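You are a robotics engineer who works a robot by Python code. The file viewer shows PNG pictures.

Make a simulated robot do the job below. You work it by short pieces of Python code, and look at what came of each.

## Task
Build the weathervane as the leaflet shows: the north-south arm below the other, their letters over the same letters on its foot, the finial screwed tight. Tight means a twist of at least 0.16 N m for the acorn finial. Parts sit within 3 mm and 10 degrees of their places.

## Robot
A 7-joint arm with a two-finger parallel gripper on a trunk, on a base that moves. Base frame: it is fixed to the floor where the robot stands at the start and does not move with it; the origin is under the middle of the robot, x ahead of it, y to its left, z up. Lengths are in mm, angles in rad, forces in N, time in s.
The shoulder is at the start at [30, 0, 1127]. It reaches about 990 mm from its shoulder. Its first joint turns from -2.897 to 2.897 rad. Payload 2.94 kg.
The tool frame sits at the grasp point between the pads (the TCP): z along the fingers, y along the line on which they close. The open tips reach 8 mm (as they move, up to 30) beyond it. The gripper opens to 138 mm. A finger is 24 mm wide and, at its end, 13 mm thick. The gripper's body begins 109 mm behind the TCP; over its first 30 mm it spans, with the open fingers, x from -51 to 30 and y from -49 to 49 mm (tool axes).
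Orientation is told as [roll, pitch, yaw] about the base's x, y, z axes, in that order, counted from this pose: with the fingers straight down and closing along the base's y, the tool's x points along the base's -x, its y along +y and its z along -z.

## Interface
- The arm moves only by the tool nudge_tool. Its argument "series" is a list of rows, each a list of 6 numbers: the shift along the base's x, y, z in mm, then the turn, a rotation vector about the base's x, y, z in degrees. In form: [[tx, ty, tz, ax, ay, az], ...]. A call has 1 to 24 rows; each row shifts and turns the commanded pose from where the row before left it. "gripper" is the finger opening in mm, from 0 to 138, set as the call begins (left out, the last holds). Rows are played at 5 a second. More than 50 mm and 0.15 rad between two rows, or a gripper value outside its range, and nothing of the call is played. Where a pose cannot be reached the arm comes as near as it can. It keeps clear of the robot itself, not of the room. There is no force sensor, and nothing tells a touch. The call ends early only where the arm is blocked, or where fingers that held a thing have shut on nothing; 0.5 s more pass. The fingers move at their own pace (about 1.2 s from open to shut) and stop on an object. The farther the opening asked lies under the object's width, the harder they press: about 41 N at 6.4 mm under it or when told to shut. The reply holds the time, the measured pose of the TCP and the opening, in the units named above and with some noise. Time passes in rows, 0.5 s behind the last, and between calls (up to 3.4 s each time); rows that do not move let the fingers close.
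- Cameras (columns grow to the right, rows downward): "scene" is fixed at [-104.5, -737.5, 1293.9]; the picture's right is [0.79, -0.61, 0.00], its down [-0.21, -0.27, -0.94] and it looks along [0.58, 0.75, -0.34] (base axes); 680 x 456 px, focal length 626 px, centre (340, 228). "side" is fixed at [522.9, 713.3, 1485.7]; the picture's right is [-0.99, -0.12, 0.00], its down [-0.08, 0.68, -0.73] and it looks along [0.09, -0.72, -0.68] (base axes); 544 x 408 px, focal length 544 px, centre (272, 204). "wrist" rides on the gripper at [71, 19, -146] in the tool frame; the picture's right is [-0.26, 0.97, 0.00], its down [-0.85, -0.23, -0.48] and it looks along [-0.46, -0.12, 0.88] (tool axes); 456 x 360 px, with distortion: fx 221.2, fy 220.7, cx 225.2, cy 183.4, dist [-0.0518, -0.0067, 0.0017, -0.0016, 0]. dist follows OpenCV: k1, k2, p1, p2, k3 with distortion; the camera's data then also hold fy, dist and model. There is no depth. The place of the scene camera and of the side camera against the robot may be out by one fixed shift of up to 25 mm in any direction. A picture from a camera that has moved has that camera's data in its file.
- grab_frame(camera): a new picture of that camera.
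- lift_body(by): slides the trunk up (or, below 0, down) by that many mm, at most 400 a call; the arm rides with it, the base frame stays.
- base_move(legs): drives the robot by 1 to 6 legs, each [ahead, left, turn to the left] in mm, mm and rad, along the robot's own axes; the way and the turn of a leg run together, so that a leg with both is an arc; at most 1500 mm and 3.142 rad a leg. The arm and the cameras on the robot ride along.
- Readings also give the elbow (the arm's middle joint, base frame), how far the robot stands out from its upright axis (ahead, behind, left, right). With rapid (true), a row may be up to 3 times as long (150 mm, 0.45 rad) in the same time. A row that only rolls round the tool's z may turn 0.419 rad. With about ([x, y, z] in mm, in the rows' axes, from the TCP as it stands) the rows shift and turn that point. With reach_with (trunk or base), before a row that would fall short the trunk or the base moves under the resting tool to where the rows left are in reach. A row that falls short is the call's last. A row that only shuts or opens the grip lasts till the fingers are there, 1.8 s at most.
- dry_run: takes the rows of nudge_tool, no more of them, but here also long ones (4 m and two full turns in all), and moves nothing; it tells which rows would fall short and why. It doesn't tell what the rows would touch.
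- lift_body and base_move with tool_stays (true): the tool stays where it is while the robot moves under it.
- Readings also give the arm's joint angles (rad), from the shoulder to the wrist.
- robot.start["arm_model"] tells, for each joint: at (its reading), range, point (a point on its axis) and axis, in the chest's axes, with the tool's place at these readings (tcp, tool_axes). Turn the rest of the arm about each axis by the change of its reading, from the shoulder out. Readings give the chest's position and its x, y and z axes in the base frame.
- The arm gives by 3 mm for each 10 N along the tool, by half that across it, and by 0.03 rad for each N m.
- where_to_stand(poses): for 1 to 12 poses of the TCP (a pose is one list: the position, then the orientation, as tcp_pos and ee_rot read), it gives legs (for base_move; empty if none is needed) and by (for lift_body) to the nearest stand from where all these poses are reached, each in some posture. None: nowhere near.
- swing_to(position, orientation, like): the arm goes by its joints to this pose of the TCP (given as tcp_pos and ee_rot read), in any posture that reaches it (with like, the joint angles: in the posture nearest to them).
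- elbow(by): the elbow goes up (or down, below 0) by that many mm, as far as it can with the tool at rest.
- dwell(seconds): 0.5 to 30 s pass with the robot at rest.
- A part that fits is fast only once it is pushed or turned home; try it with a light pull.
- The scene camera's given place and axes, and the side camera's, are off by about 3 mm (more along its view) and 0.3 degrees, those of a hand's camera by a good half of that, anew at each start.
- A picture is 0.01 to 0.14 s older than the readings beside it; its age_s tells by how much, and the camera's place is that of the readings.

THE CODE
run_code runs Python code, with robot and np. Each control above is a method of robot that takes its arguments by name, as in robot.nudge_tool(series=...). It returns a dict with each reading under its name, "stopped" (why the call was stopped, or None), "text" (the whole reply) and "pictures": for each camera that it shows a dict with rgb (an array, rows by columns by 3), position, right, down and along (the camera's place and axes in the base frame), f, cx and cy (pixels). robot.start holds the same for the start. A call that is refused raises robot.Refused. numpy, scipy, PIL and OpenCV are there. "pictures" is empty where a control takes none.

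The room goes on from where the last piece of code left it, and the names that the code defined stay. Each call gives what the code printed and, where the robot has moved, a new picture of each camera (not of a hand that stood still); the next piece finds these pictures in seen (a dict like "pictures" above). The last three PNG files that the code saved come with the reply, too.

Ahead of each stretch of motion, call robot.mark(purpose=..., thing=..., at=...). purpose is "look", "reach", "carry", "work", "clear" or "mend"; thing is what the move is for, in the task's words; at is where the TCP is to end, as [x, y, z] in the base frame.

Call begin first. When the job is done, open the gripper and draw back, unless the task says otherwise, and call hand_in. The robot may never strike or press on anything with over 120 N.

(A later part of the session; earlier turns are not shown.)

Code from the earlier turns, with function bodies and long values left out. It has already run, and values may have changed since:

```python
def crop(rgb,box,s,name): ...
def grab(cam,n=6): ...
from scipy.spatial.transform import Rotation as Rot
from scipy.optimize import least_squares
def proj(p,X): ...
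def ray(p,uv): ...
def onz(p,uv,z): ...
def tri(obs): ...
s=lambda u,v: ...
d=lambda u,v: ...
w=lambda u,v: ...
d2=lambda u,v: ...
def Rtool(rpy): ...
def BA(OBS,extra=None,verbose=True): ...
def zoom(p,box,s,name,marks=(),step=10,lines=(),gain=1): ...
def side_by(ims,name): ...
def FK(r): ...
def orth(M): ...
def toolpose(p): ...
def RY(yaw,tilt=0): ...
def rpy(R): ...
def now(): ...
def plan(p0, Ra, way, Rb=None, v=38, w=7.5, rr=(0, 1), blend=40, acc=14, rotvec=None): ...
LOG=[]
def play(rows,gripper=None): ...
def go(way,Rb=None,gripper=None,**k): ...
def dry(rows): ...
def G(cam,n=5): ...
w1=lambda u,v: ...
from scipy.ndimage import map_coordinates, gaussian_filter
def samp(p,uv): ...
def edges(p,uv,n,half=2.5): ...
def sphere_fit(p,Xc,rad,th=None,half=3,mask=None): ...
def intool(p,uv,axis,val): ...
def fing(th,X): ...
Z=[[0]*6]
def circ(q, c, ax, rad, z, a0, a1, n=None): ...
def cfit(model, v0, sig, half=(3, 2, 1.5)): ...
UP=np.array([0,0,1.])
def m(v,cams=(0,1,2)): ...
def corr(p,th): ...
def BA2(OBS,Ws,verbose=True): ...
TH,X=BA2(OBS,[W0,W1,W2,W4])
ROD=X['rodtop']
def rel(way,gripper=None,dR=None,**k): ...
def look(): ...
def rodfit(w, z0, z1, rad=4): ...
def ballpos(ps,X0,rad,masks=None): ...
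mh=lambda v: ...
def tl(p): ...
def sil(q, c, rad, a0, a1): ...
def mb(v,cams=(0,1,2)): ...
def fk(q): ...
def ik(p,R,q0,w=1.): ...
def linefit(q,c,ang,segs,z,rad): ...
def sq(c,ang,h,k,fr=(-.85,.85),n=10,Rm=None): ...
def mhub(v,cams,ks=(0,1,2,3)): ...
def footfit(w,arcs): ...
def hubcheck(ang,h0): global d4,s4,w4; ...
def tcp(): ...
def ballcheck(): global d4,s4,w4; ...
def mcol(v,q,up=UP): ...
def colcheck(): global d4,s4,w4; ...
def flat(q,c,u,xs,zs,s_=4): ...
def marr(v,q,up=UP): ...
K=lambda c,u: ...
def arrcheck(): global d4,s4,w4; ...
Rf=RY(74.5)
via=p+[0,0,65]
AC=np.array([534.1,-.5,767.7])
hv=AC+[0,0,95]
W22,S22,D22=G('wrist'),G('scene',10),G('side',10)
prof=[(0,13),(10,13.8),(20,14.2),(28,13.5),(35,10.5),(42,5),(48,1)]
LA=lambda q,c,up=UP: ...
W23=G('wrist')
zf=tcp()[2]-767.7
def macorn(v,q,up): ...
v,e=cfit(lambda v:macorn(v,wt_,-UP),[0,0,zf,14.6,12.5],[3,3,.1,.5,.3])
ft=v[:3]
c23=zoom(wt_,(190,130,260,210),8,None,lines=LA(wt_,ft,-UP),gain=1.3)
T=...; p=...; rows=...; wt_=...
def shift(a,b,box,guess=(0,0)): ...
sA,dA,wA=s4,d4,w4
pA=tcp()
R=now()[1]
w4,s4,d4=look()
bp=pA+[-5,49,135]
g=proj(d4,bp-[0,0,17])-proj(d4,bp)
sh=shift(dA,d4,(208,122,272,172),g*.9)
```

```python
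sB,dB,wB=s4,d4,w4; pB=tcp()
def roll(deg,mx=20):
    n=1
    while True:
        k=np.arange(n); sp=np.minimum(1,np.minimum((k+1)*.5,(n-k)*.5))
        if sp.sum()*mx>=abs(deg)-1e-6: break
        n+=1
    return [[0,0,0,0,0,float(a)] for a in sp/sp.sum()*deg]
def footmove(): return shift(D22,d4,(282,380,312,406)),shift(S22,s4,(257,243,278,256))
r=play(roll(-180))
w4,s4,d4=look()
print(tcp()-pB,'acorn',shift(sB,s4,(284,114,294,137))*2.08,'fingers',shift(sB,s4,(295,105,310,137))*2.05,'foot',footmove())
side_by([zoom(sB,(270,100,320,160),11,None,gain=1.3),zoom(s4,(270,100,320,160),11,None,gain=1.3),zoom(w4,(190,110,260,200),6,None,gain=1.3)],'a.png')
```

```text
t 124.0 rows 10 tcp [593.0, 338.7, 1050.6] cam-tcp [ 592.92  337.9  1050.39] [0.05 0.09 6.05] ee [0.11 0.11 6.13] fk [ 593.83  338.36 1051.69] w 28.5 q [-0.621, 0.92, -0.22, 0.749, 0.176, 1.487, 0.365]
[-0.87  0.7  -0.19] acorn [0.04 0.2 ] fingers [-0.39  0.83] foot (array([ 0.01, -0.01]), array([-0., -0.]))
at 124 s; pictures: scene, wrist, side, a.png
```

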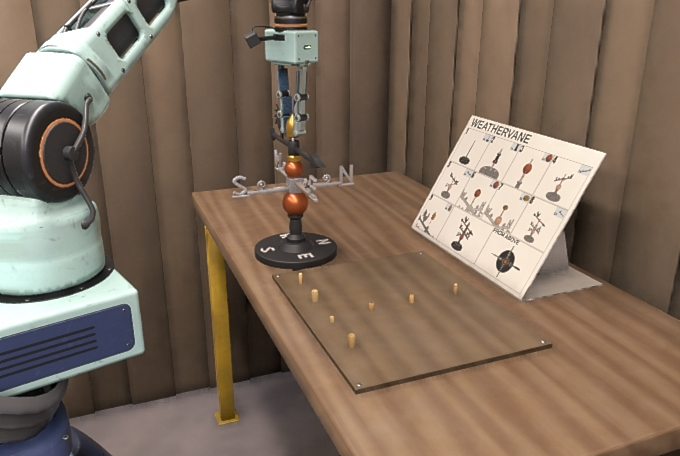

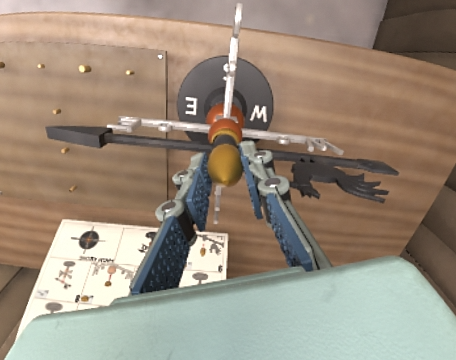

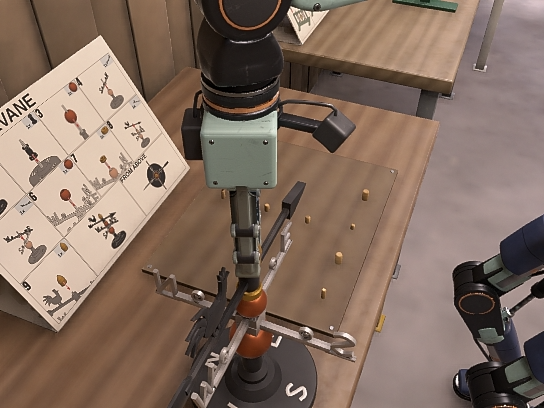

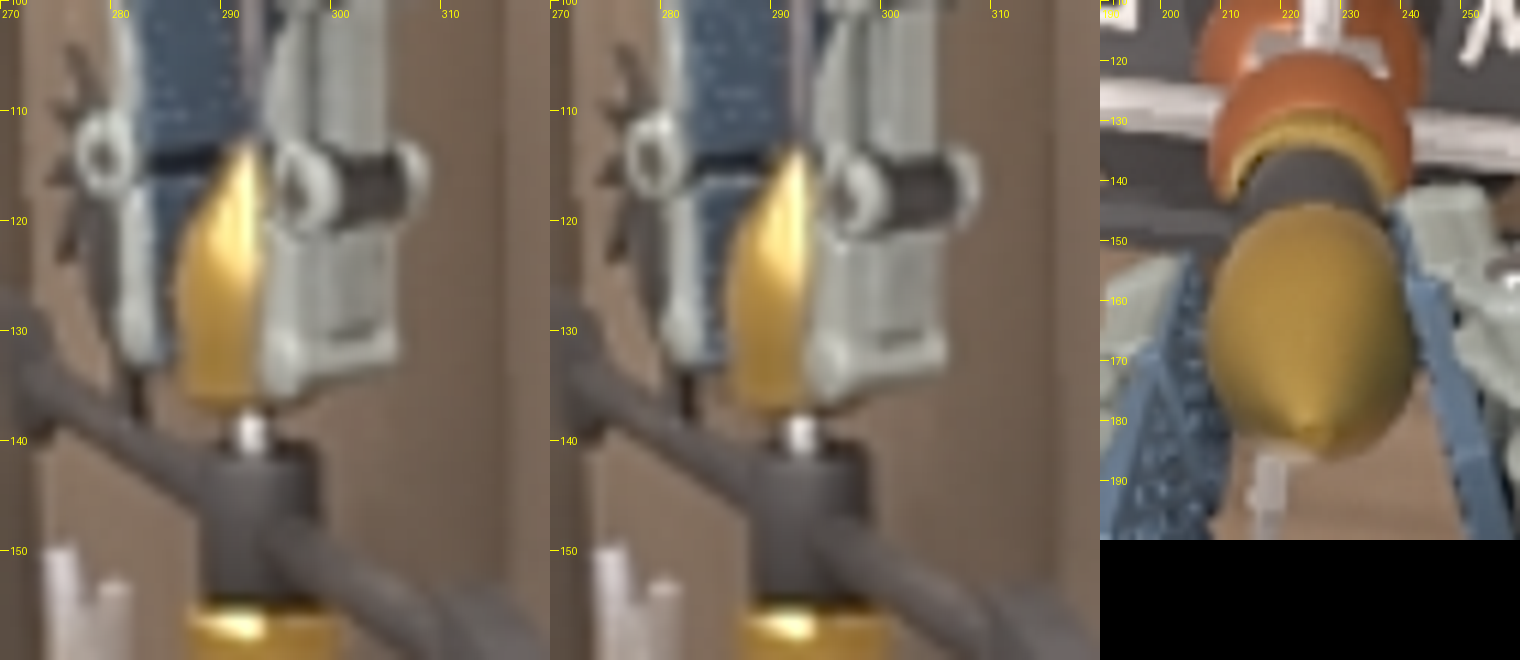

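```python
sC,dC,wC=s4,d4,w4
def profile(s_,c0,c1,r0=132,r1=145): return s_['rgb'][r0:r1,c0:c1].mean(1)
for s_ in(sB,sC,S22):
    a=profile(s_,287,291); print((a[:,0]-a[:,2]).round(0), profile(s_,292,294)[:,2].round(0))
print('far finger',shift(sB,sC,(277,106,290,120))*2.1,'side',shift(dB,dC,(228,215,262,280)),shift(dB,dC,(205,170,275,195)))
print(r['text'])
r=play(roll(-135))
w4,s4,d4=look(); sD,dD,wD=s4,d4,w4
print(tcp()-pB,'foot',footmove()); print(profile(s4,292,294)[:,2].round(0))
side_by([zoom(sC,(270,100,320,160),11,None,gain=1.3),zoom(s4,(270,100,320,160),11,None,gain=1.3),zoom(w4,(190,110,260,200),6,None,gain=1.3)],'a.png')
zoom(d4,(220,215,280,290),11,'b.png',gain=1.4)
```

```text
[91. 92. 91. 84. 67. 50. 38. 30. 20. 13.  8.  7.  7.] [ 77.  76.  70.  66.  47.  85. 187. 181. 160.  98.  86.  73.  69.]
[86. 87. 87. 83. 71. 54. 39. 29. 19. 12.  8.  7.  7.] [ 86.  82.  74.  68.  59.  69. 185. 179. 159.  98.  85.  72.  68.]
[40. 40. 40. 39. 39. 38. 36. 30. 21. 13.  9.  7.  8.] [ 79.  79.  78. 117. 223. 196. 209. 214. 206. 132.  85.  70.  67.]
far finger [-0.35  0.22] side [0.64 0.21] [ 0.71 -0.21]
time: 124.0
tcp_pos: [593.0, 338.7, 1050.6]
ee_rot: [0.002, 0.002, 0.107]
width: 28.5
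joint angles: [-0.621, 0.92, -0.22, 0.749, 0.176, 1.487, 0.365]
elbow: [282.6, 170.3, 1317.5]
joints allow a turn about the tool's z of: [2.793, -3.665]
trunk travel left (down, up): [-348.0, 106.0]
robot x, y, heading: [0.7, -2.9, -0.001]
stands out: [646.0, 283.0, 388.0, 283.0]
chest position: [-0.1, 0.9, 1128.2]
chest axes: [[1.0, 0.0, 0.0002], [0.0, 1.0, 0.0001], [-0.0002, -0.0001, 1.0]]
t 126.0 rows 8 tcp [593.4, 339.0, 1050.1] cam-tcp [ 592.27  338.82 1050.22] [  -0.13    0.36 -128.71] ee [   0.23    0.34 -128.69] fk [ 594.07  338.24 1049.52] w 28.5 q [-0.759, 0.96, -0.604, 0.763, 0.487, 1.515, 2.602]
[-0.87  1.07 -1.14] foot (array([ 0.01, -0.01]), array([-0.  , -0.01]))
[ 47.  47.  47.  55.  68.  56. 163. 169. 128.  79.  83.  71.  66.]
at 126 s; pictures: scene, wrist, side, a.png, b.png
```

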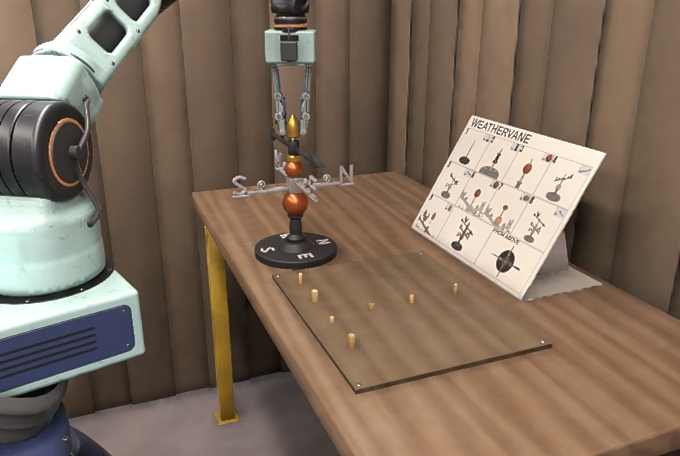

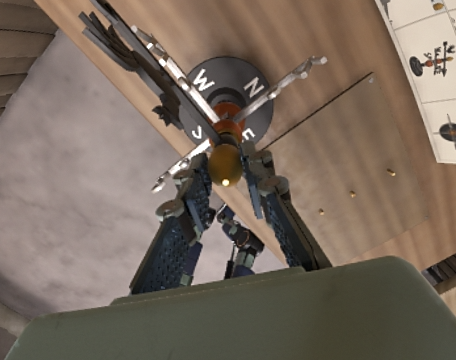

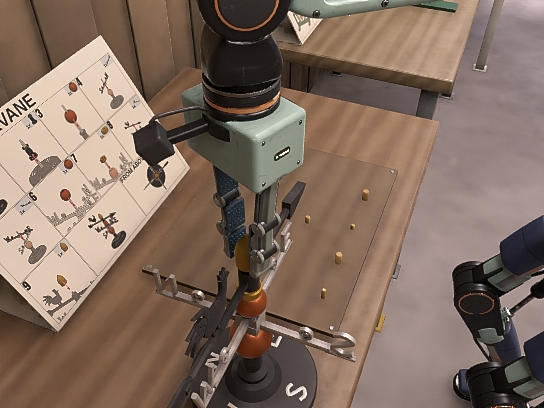

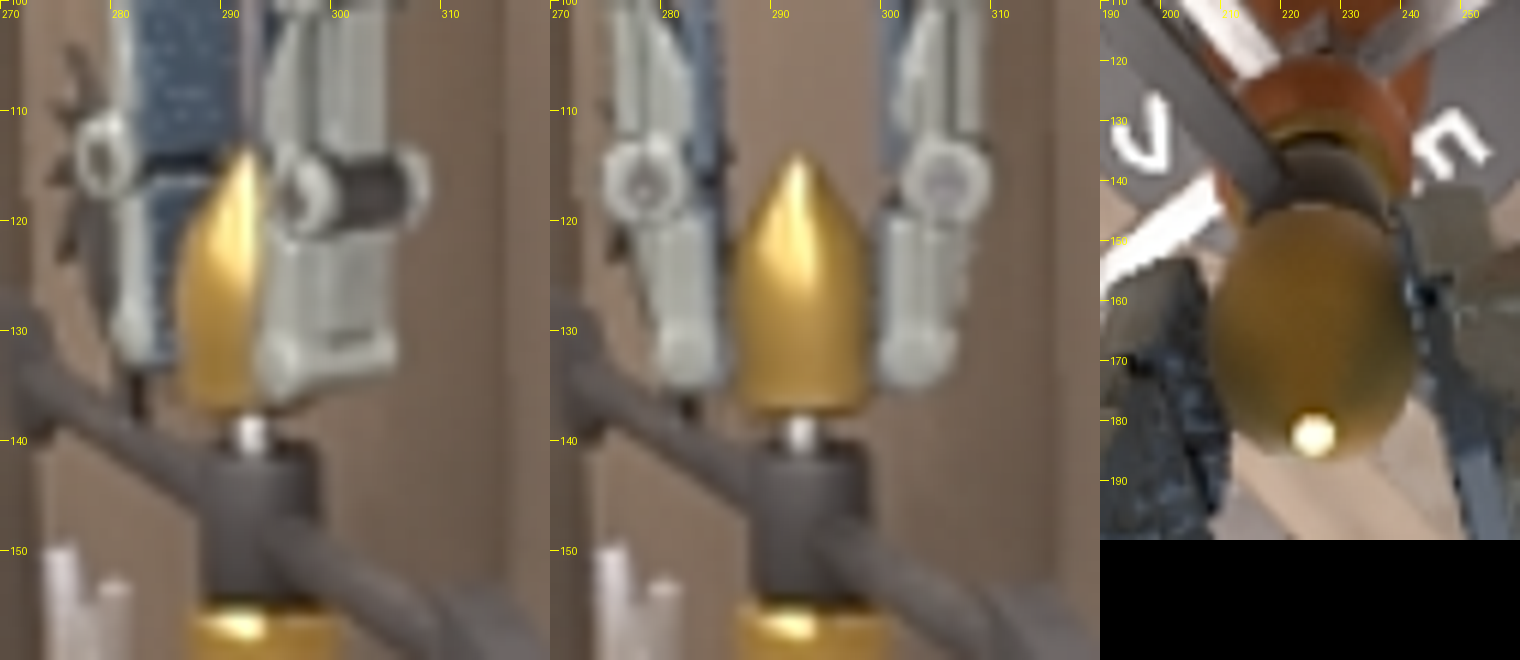

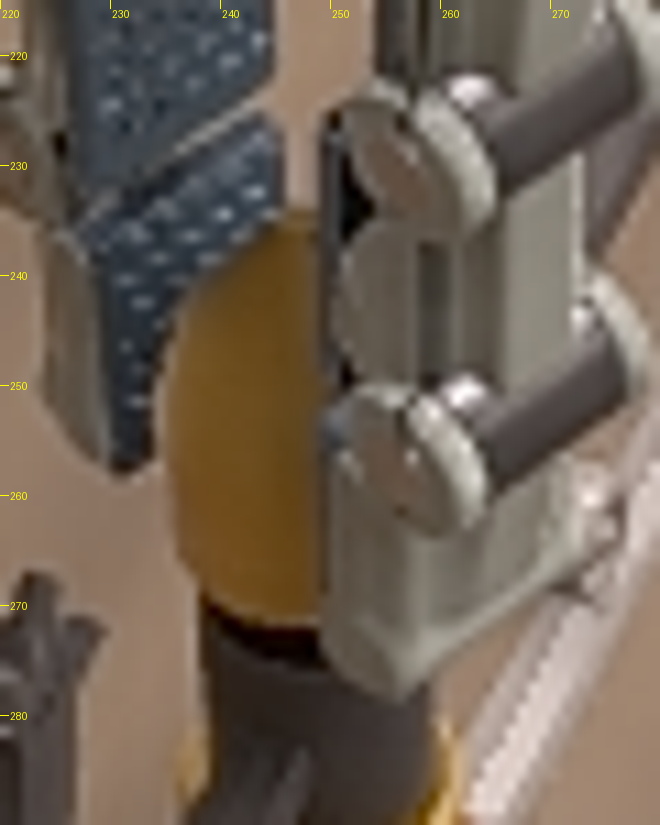

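```python
pD=tcp()
r=play([[0,0,2,0,0,0],[0,0,2,0,0,0]])
w4,s4,d4=look(); sE,dE,wE=s4,d4,w4
print(tcp()-pD,'acorn',shift(sD,s4,(287,112,298,136))*2.08,'body',shift(sD,s4,(265,32,315,66))*1.9,'side',shift(dD,d4,(205,130,300,185)),'foot',footmove())
side_by([zoom(sD,(270,100,320,160),11,None,gain=1.3),zoom(s4,(270,100,320,160),11,None,gain=1.3)],'a.png')
```

```text
t 126.5 rows 2 tcp [593.4, 339.0, 1050.2] cam-tcp [ 592.31  338.8  1050.29] [  -0.15    0.31 -128.77] ee [   0.      0.23 -128.8 ] fk [ 594.68  337.77 1049.93] w 28.5 q [-0.759, 0.958, -0.604, 0.764, 0.485, 1.515, 2.602]
[ 0.21 -0.16  0.19] acorn [-0. -0.] body [-0.06 -0.03] side [-0.13  0.07] foot (array([ 0.01, -0.01]), array([-0.  , -0.01]))
at 127 s; pictures: scene, wrist, side, a.png
```

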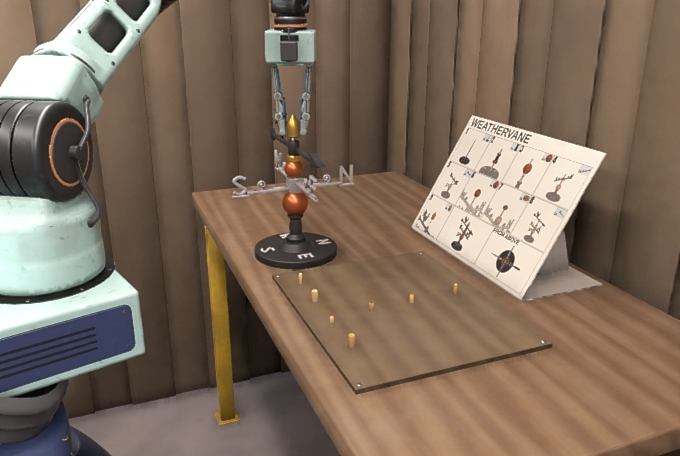

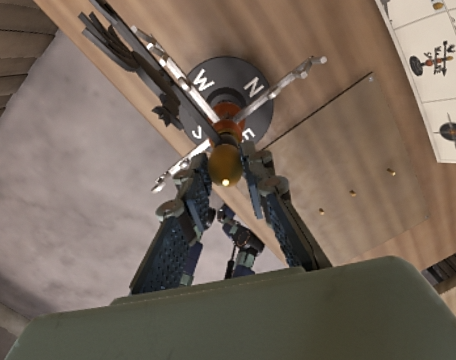

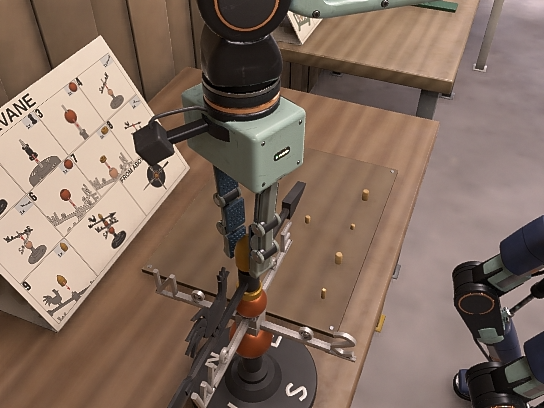

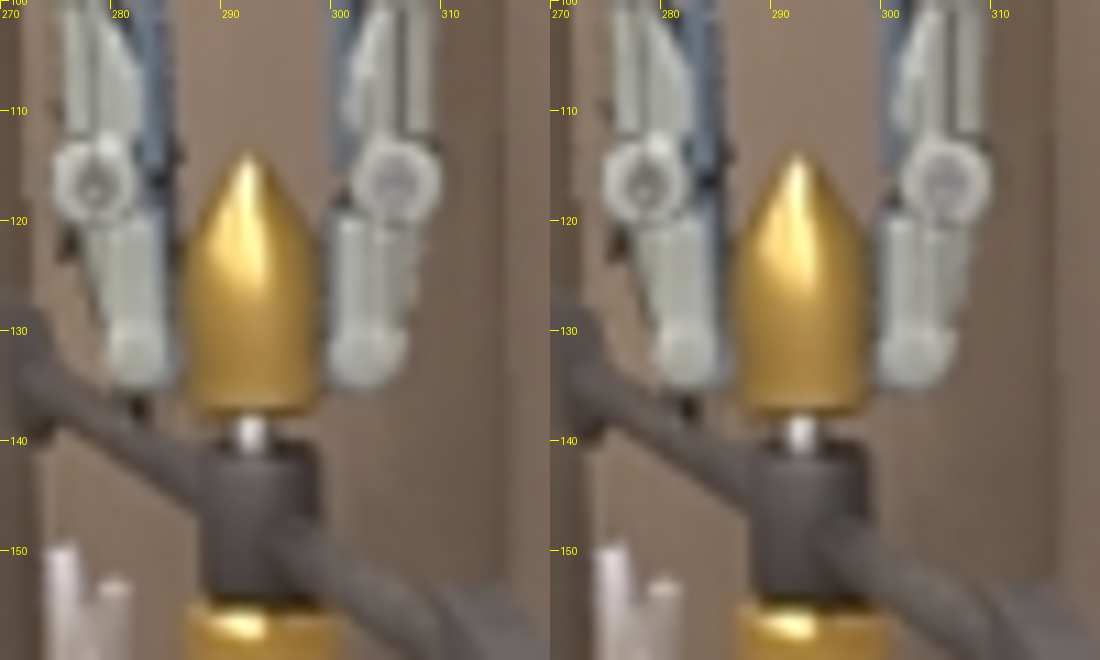

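```python
def stroke(dz,deg=330,grip=26):
    global w4,s4,d4,r
    sP,dP=s4,d4
    r=play(Z+[[0,0,dz,0,0,0]]+roll(330,23.6),gripper=36)
    r=play(Z+Z+roll(-deg,23.6),gripper=grip)
    w4,s4,d4=look()
    a=shift(sP,s4,(287,112,298,134))*2.08; f=footmove()
    print('acorn step',a,'total since first stroke',shift(sD,s4,(287,112,298,134),(0,TOT[0]/2.08+.4))*2.08,'body',shift(sP,s4,(265,32,315,66))*1.9,'side',shift(dP,d4,(233,240,248,272)),'foot',f,'arrow',shift(D22,d4,(180,320,215,350)))
    TOT[0]+=a[1]
    side_by([zoom(sP,(270,100,320,160),11,None,gain=1.3),zoom(s4,(270,100,320,160),11,None,gain=1.3)],'a.png')
    return a[1],f
TOT=[0]
print(stroke(-3.0))
```

```text
t 130.6 rows 17 tcp [594.1, 337.3, 1051.8] cam-tcp [ 592.97  337.68 1049.41] [   0.08    0.15 -158.67] ee [   0.29    0.11 -158.77] fk [ 593.87  337.44 1048.02] w 35.9 q [-0.414, 0.929, 0.342, 0.756, -0.278, 1.491, -2.866]
t 135.3 rows 17 tcp [594.0, 338.5, 1049.0] cam-tcp [ 592.62  337.44 1048.57] [  -0.18    0.02 -129.12] ee [  -0.06   -0.11 -129.14] fk [ 594.21  336.57 1048.18] w 28.4 q [-0.747, 0.962, -0.578, 0.756, 0.466, 1.518, 2.618]
acorn step [0.02 1.05] total since first stroke [0.02 1.04] body [0.26 1.32] side [0.08 0.67] foot (array([ 0.01, -0.01]), array([-0.  , -0.01])) arrow [-0.05  0.11]
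(np.float64(1.046072981356162), (array([ 0.01, -0.01]), array([-0.  , -0.01])))
at 135 s; pictures: scene, wrist, side, a.png
```

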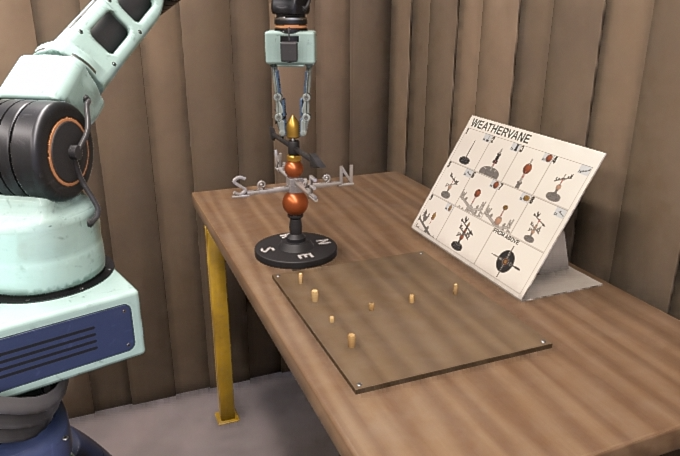

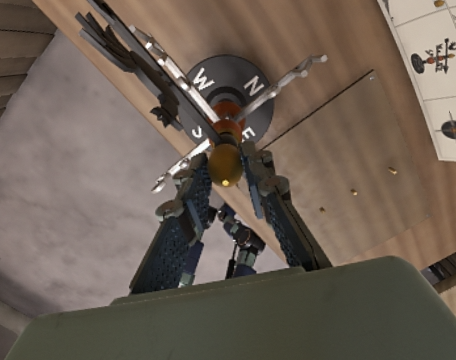

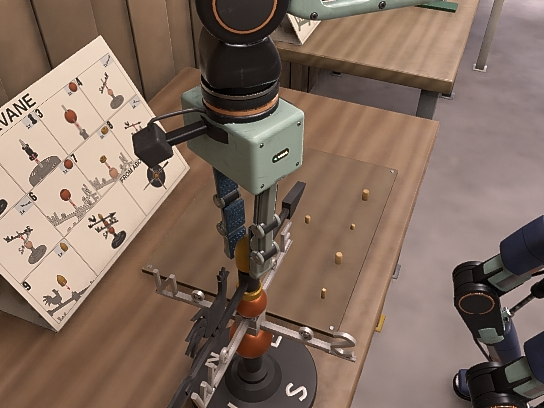

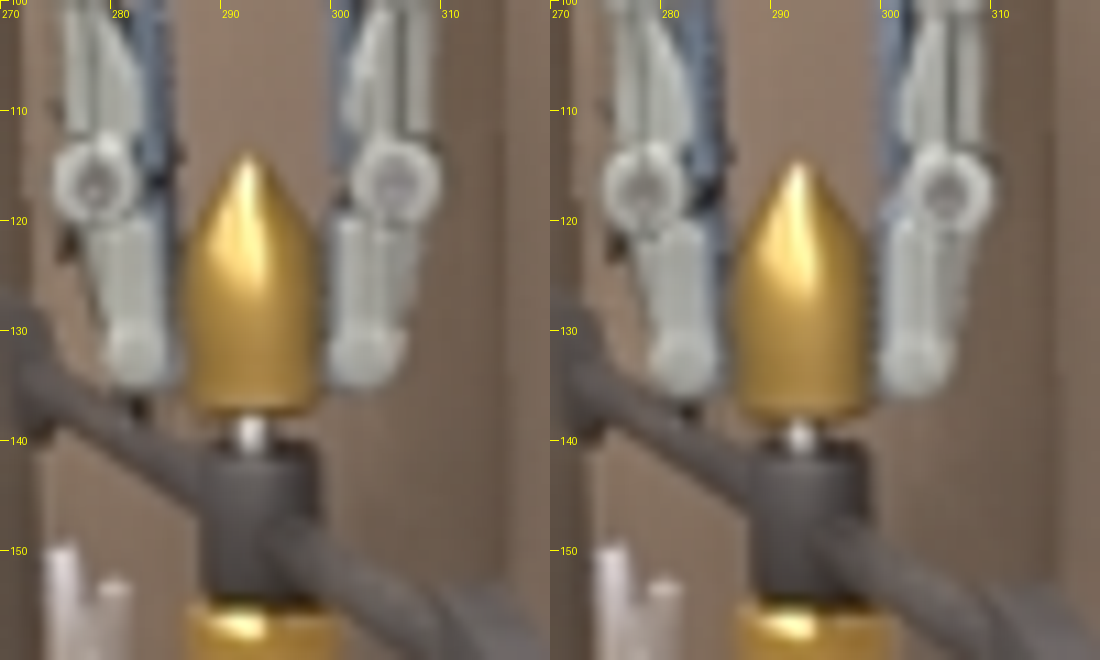

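```python
for i in range(3):
    a,f=stroke(-1.1)
    if a<.88 or np.abs(f).max()>.4 or r['stopped'] or np.degrees(r['ee_rot'][2])>-128.4: break
```

```text
t 140.1 rows 17 tcp [593.9, 338.0, 1049.1] cam-tcp [ 591.83  337.41 1048.61] [   0.07   -0.09 -159.01] ee [   0.23   -0.23 -159.11] fk [ 593.79  336.74 1048.45] w 35.7 q [-0.412, 0.932, 0.347, 0.752, -0.281, 1.494, -2.859]
t 144.3 rows 17 tcp [592.8, 337.7, 1048.2] cam-tcp [ 592.24  338.67 1048.28] [  -0.16    0.24 -128.95] ee [  -0.06    0.06 -129.03] fk [ 593.89  336.91 1047.17] w 28.6 q [-0.763, 0.963, -0.613, 0.77, 0.494, 1.511, 2.602]
acorn step [0.08 1.21] total since first stroke [0.1  2.26] body [-0.17  1.28] side [-0.01  0.61] foot (array([ 0.01, -0.  ]), array([ 0.01, -0.02])) arrow [-0.05  0.11]
t 148.6 rows 17 tcp [592.9, 337.9, 1047.7] cam-tcp [ 592.21  337.46 1047.05] [  -0.06    0.07 -159.01] ee [   0.11    0.06 -159.17] fk [ 593.83  337.78 1047.22] w 35.6 q [-0.41, 0.93, 0.349, 0.759, -0.279, 1.485, -2.859]
t 152.7 rows 17 tcp [593.4, 338.5, 1046.4] cam-tcp [ 591.83  337.67 1046.04] [  -0.08    0.09 -129.53] ee [   0.06    0.   -129.43] fk [ 593.55  337.36 1045.27] w 28.5 q [-0.749, 0.962, -0.574, 0.763, 0.463, 1.51, 2.623]
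acorn step [-0.08  1.26] total since first stroke [0.01 3.52] body [-0.23  1.58] side [0.06 0.62] foot (array([ 0.01, -0.01]), array([ 0.01, -0.02])) arrow [-0.06  0.11]
t 156.7 rows 17 tcp [592.9, 338.1, 1046.7] cam-tcp [ 591.5   337.03 1046.22] [  -0.02   -0.16 -159.  ] ee [   0.11   -0.17 -159.17] fk [ 593.47  337.68 1047.03] w 35.7 q [-0.414, 0.93, 0.339, 0.757, -0.272, 1.489, -2.861]
t 160.8 rows 17 tcp [594.5, 336.3, 1045.0] cam-tcp [ 592.    337.45 1044.74] [  -0.15    0.35 -129.4 ] ee [  -0.06    0.23 -129.32] fk [ 593.51  338.09 1045.2 ] w 28.4 q [-0.754, 0.955, -0.578, 0.78, 0.468, 1.497, 2.615]
acorn step [0.08 1.14] total since first stroke [0.09 4.68] body [0.24 1.1 ] side [0.06 0.82] foot (array([ 0.01, -0.01]), array([ 0.01, -0.02])) arrow [-0.06  0.1 ]
at 161 s; pictures: scene, wrist, side, a.png
```

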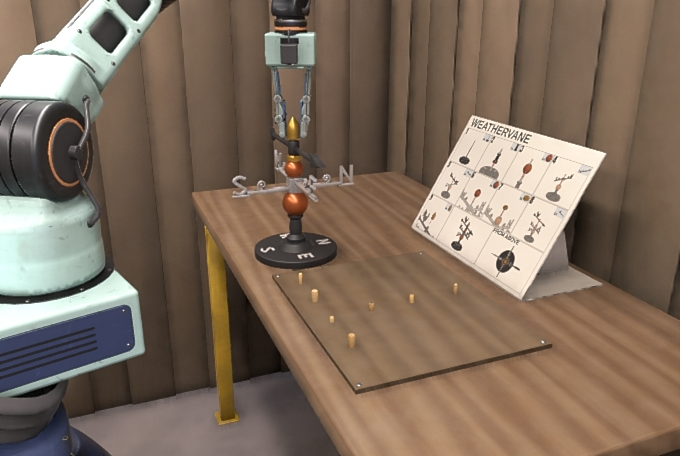

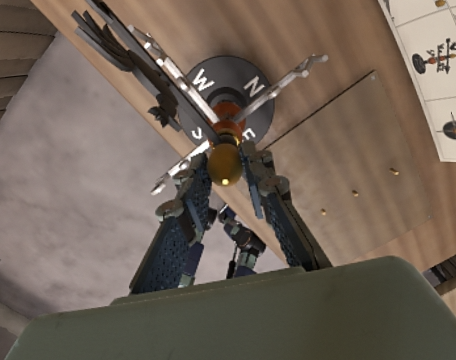

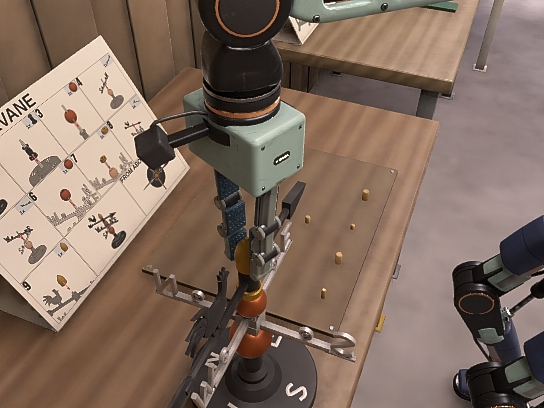

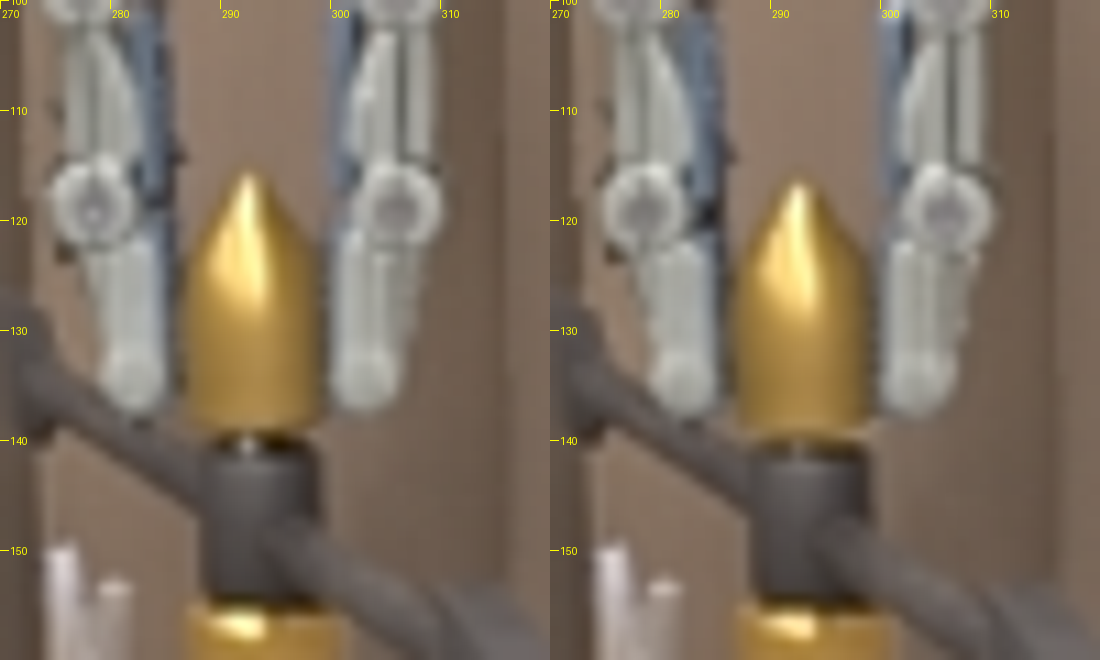

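```python
def yaw(): 
    r,p,R=LOG[-1]; return (rpy(R)[2]%360+np.degrees(r['ee_rot'][2])%360)/2
def stroke3(dz,parts=(110,110,110),grip=26):
    global w4,s4,d4,r,ycmd
    sP,dP=s4,d4
    r=play(Z+[[0,0,dz,0,0,0]]+roll(330,23.6),gripper=36); ycmd=yaw()
    for i,a in enumerate(parts):
        r=play((Z+Z if i==0 else [])+roll(-a,23.6),gripper=grip if i==0 else None); ycmd-=a
        w4,s4,d4=look(); f=footmove(); ar=shift(D22,d4,(180,320,215,350)); lag=(yaw()-ycmd+180)%360-180
        print('   lag',round(lag,2),'foot',f,'arrow',ar)
        if np.abs(f).max()>.4 or np.abs(ar).max()>1 or r['stopped'] or lag>.45: break
    print('acorn step',shift(sP,s4,(287,112,298,134))*2.08)
    side_by([zoom(sP,(270,100,320,160),11,None,gain=1.3),zoom(s4,(270,100,320,160),11,None,gain=1.3)],'a.png')
sF=s4
stroke3(-1.15)
```

```text
t 164.8 rows 17 tcp [593.5, 339.1, 1046.1] cam-tcp [ 592.36  338.79 1045.32] [  -0.03    0.17 -158.94] ee [   0.11    0.17 -159.  ] fk [ 593.77  337.85 1044.6 ] w 35.7 q [-0.412, 0.927, 0.34, 0.771, -0.274, 1.475, -2.861]
t 167.1 rows 8 tcp [593.6, 338.8, 1045.6] cam-tcp [ 593.44  338.77 1045.16] [-0.09 -0.08 90.68] ee [-0.06  0.   90.53] fk [ 593.91  337.75 1044.77] w 28.4 q [-0.524, 0.911, 0.04, 0.768, -0.031, 1.463, -1.03]
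   lag -0.43 foot (array([ 0.01, -0.  ]), array([-0., -0.])) arrow [-0.05  0.12]
t 168.7 rows 6 tcp [593.6, 338.8, 1045.6] cam-tcp [ 592.62  337.82 1045.4 ] [  0.1    0.07 -18.89] ee [  0.17  -0.06 -18.91] fk [ 593.72  337.52 1044.1 ] w 29.0 q [-0.654, 0.922, -0.302, 0.775, 0.243, 1.47, 0.775]
   lag 0.07 foot (array([ 0.01, -0.01]), array([-0.01, -0.  ])) arrow [-0.02  0.09]
t 170.3 rows 6 tcp [593.6, 337.7, 1044.9] cam-tcp [ 593.38  337.82 1044.41] [   0.03    0.   -128.78] ee [   0.11    0.   -128.74] fk [ 593.95  338.1  1044.4 ] w 28.9 q [-0.754, 0.963, -0.581, 0.768, 0.466, 1.504, 2.609]
   lag 0.21 foot (array([ 0.01, -0.01]), array([-0.  , -0.01])) arrow [-0.04  0.07]
acorn step [-0.03  0.5 ]
at 170 s; pictures: scene, wrist, side, a.png
```

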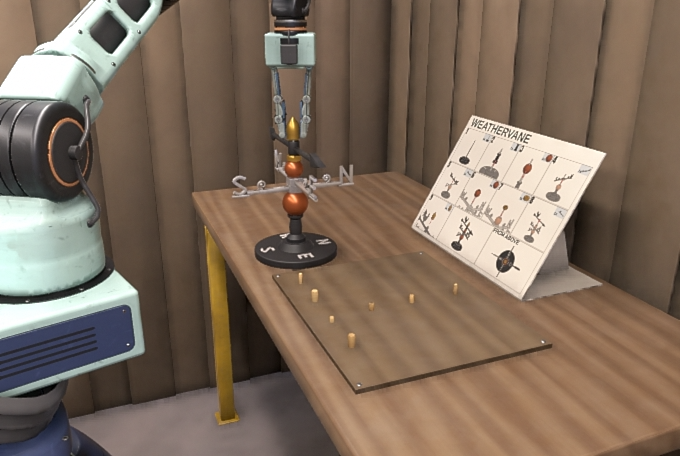

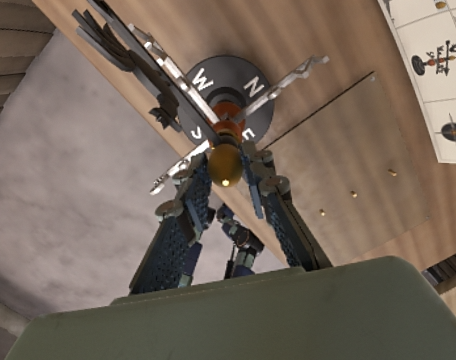

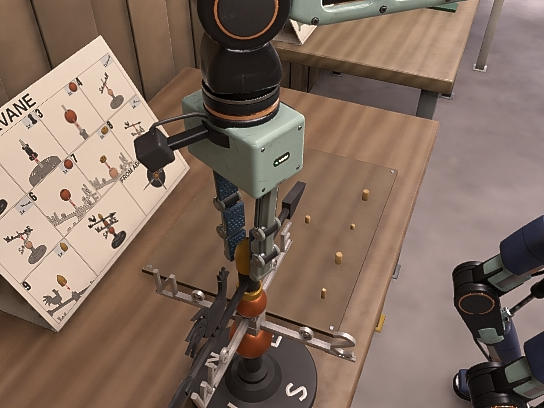

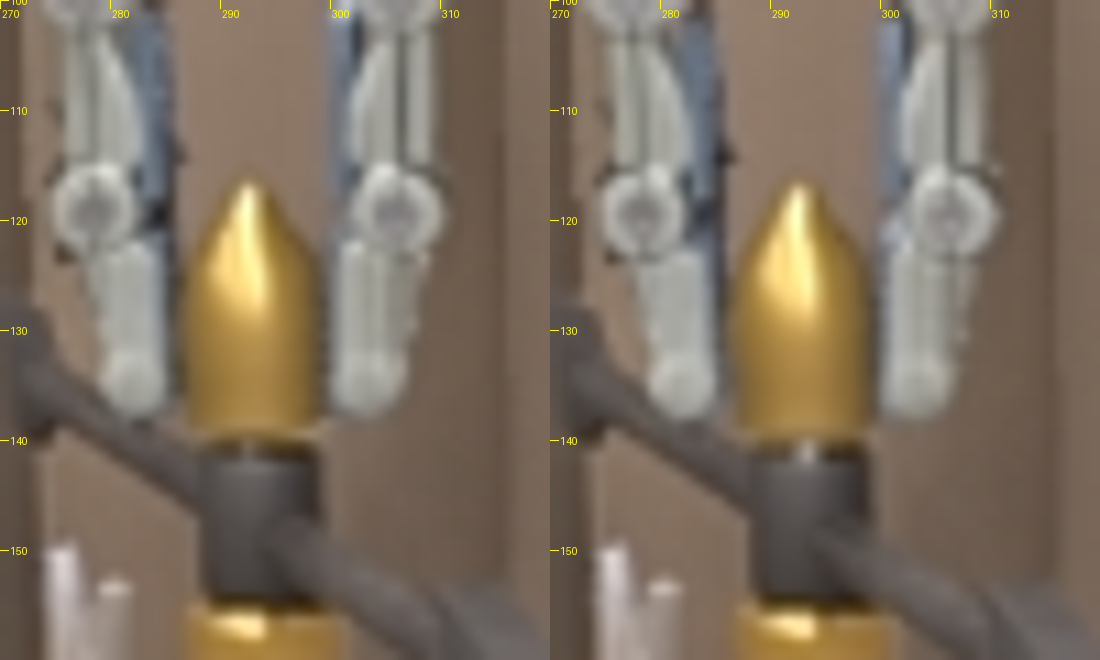

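```python
sG,dG,wG=s4,d4,w4
r=play(Z+Z+[[0,0,0,0,0,-a] for a in(2,3,3,2)],gripper=23); ycmd-=10
w4,s4,d4=look(); sH,dH,wH=s4,d4,w4
print('lag',(yaw()-ycmd+180)%360-180,'foot',footmove(),'arrow',shift(D22,d4,(180,320,215,350)),'acorn',shift(sG,s4,(287,112,298,134))*2.08)
yH=yaw()
```

```text
t 172.6 rows 6 tcp [593.7, 337.7, 1044.9] cam-tcp [ 592.42  338.42 1043.82] [  -0.01   -0.08 -138.87] ee [   0.     -0.23 -139.  ] fk [ 593.71  337.83 1044.28] w 28.6 q [-0.759, 0.969, -0.604, 0.763, 0.487, 1.515, 2.78]
lag 0.030910303895211655 foot (array([ 0.01, -0.01]), array([-0.  , -0.01])) arrow [-0.05  0.08] acorn [-0.25 -0.19]
at 173 s; pictures: scene, wrist, side
```

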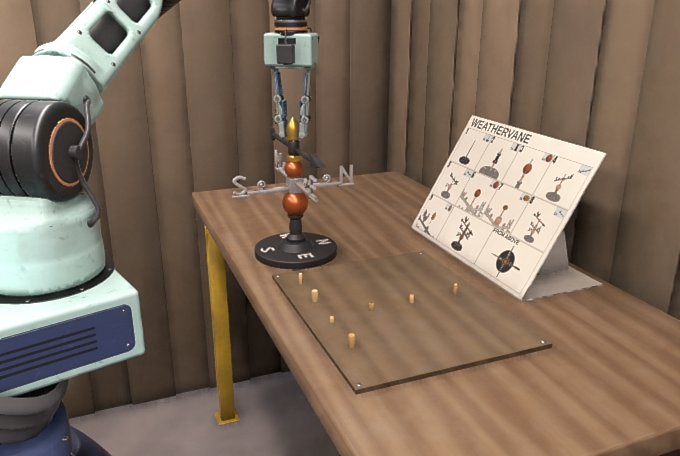

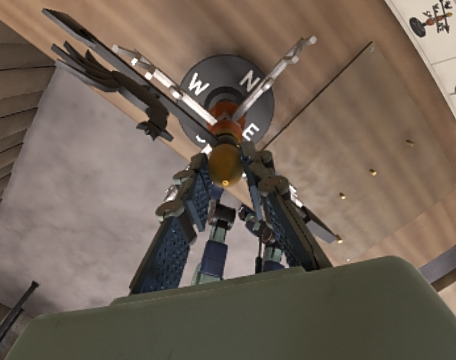

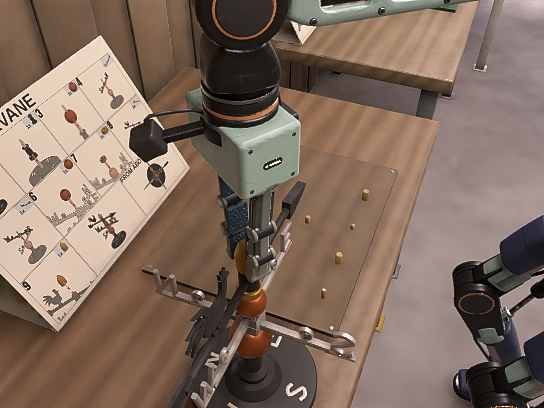

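```python
print(r['text'])
rows=Z+[[0,0,0,0,0,-a] for a in(3,5,5,3)]
dr=robot.dry_run(series=rows); print(dr['text'])
def camrot(a,b):
    # turn of the hand between two hand pictures, from the far background
    A={'rgb':gaussian_filter(a['rgb'],(1,1,0))}; B={'rgb':gaussian_filter(b['rgb'],(1,1,0))}
    xs,ys=np.meshgrid(np.arange(6,450,2)+.5,np.arange(6,250,2)+.5); m_=~((xs>110)&(xs<350)&(ys>110)); uv=np.c_[xs[m_],ys[m_]]
    g=np.linalg.norm(samp(A,uv+[1,0])-samp(A,uv-[1,0]),axis=1)+np.linalg.norm(samp(A,uv+[0,1])-samp(A,uv-[0,1]),axis=1); uv=uv[g>25]
    P=np.array([a['position']+400*ray(a,x) for x in uv]); ta=samp(A,uv); c=ROD+[0,0,27]
    def f(v):
        Q=(P-c)@Rot.from_rotvec(v[:3],degrees=True).as_matrix()+c-v[4:7]
        return np.r_[(samp(B,proj(a,Q))*(1+v[3])-ta).ravel(),v[4:7]*20]
    return least_squares(f,np.full(7,.001),loss='soft_l1',f_scale=3).x
if 'every row' in dr['text']:
    r=play(rows,gripper=0); ycmd-=16
    w4,s4,d4=look(); sH,dH,wH=s4,d4,w4
    print('lag',(yaw()-ycmd+180)%360-180,'foot',footmove(),'arrow',shift(D22,d4,(180,320,215,350)))
    yH=yaw()
r=play(Z,gripper=36)
w4,s4,d4=look()
print('spring-back',yaw()-yH,camrot(wH,w4),'foot',footmove())
```

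```text
time: 172.6
tcp_pos: [593.7, 337.7, 1044.9]
ee_rot: [0.0, -0.004, -2.426]
width: 28.6
joint angles: [-0.759, 0.969, -0.604, 0.763, 0.487, 1.515, 2.78]
elbow: [271.0, 199.3, 1308.9]
joints allow a turn about the tool's z of: [0.349, -6.109]
trunk travel left (down, up): [-348.0, 106.0]
robot x, y, heading: [0.7, -2.9, -0.001]
stands out: [684.0, 283.0, 394.0, 283.0]
chest position: [0.7, 0.3, 1126.8]
chest axes: [[1.0, 0.0, -0.0005], [0.0, 1.0, -0.0003], [0.0005, 0.0003, 1.0]]
every row is in reach
t 174.0 rows 5 tcp [593.9, 337.7, 1045.2] cam-tcp [ 593.52  337.77 1045.02] [  -0.33   -0.07 -154.35] ee [  -0.17   -0.06 -154.35] fk [ 594.25  337.68 1044.7 ] w 29.2 q [-0.803, 1.0, -0.756, 0.763, 0.62, 1.541, 3.005]
lag 0.6166981883177414 foot (array([0.02, 0.  ]), array([-0.  , -0.01])) arrow [-0.04  0.05]
t 175.2 rows 1 tcp [593.0, 337.3, 1046.0] cam-tcp [ 591.92  337.76 1043.81] [   0.08    0.23 -154.91] ee [   0.11    0.11 -154.93] fk [ 593.78  336.65 1044.99] w 36.4 q [-0.812, 0.995, -0.761, 0.777, 0.613, 1.531, 3.012]
spring-back -0.5685106455873097 [-0.32 -0.3  -0.57 -0.02 -0.61 -0.93  0.7 ] foot (array([ 0.02, -0.  ]), array([ 0.  , -0.01]))
at 175 s; pictures: scene, wrist, side
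```

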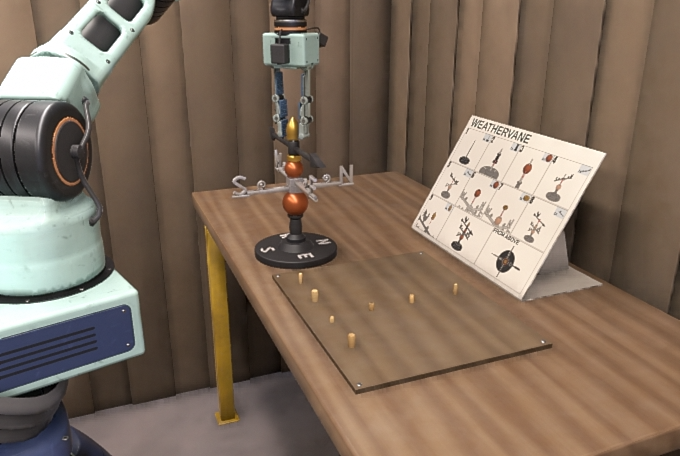

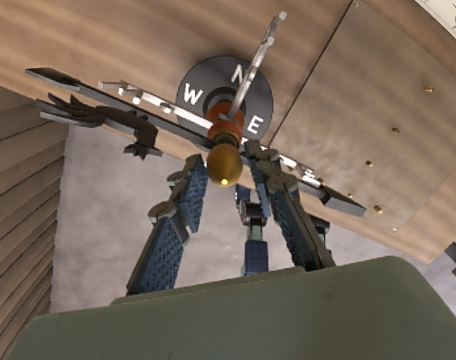

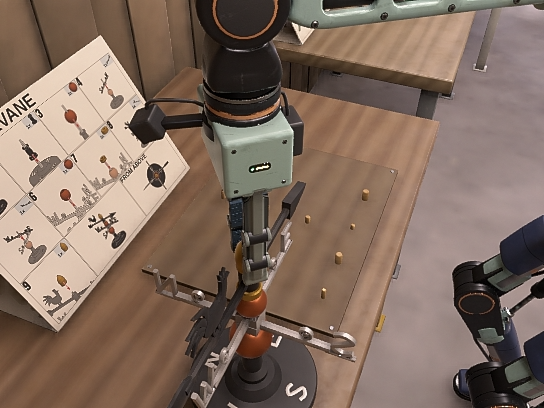

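```python
p,R=tcp(),now()[1]; u=np.array([np.cos(np.radians(205)),np.sin(np.radians(205)),0]); end=p+190*u+[0,0,80]
rows=plan(p,R,[p+[0,0,45]+5*u,end],RY(-125),blend=25,rr=(.3,1),v=32,acc=10)
dr=robot.dry_run(series=rows); print(dr['text'])
if 'every row' in dr['text']:
    robot.mark(purpose='clear',thing='acorn finial',at=end.tolist())
    r=play(rows)
w4,s4,d4=look()
print('foot',footmove(),'arrow',shift(D22,d4,(180,320,215,350)),'finial sank',shift(sD,s4,(288,112,297,134),(0,2.4))*2.08)
zoom(s4,(220,95,370,280),6.5,'a.png',gain=1.2)
zoom(d4,(140,170,370,408),5,'b.png',gain=1.2,step=20)
```

```text
every row is in reach
t 177.8 rows 11 tcp [422.2, 257.5, 1125.7] cam-tcp [ 421.21  256.69 1124.52] [   0.05    0.07 -125.  ] ee [   0.23    0.06 -125.02] fk [ 422.23  257.29 1125.25] w 36.4 q [-1.292, 0.365, -0.915, 1.614, 0.297, 1.307, 2.515]
foot (array([ 0.01, -0.01]), array([-0.  , -0.01])) arrow [-0.06  0.06] finial sank [-0.15  4.52]
at 178 s; pictures: scene, wrist, side, a.png, b.png
```

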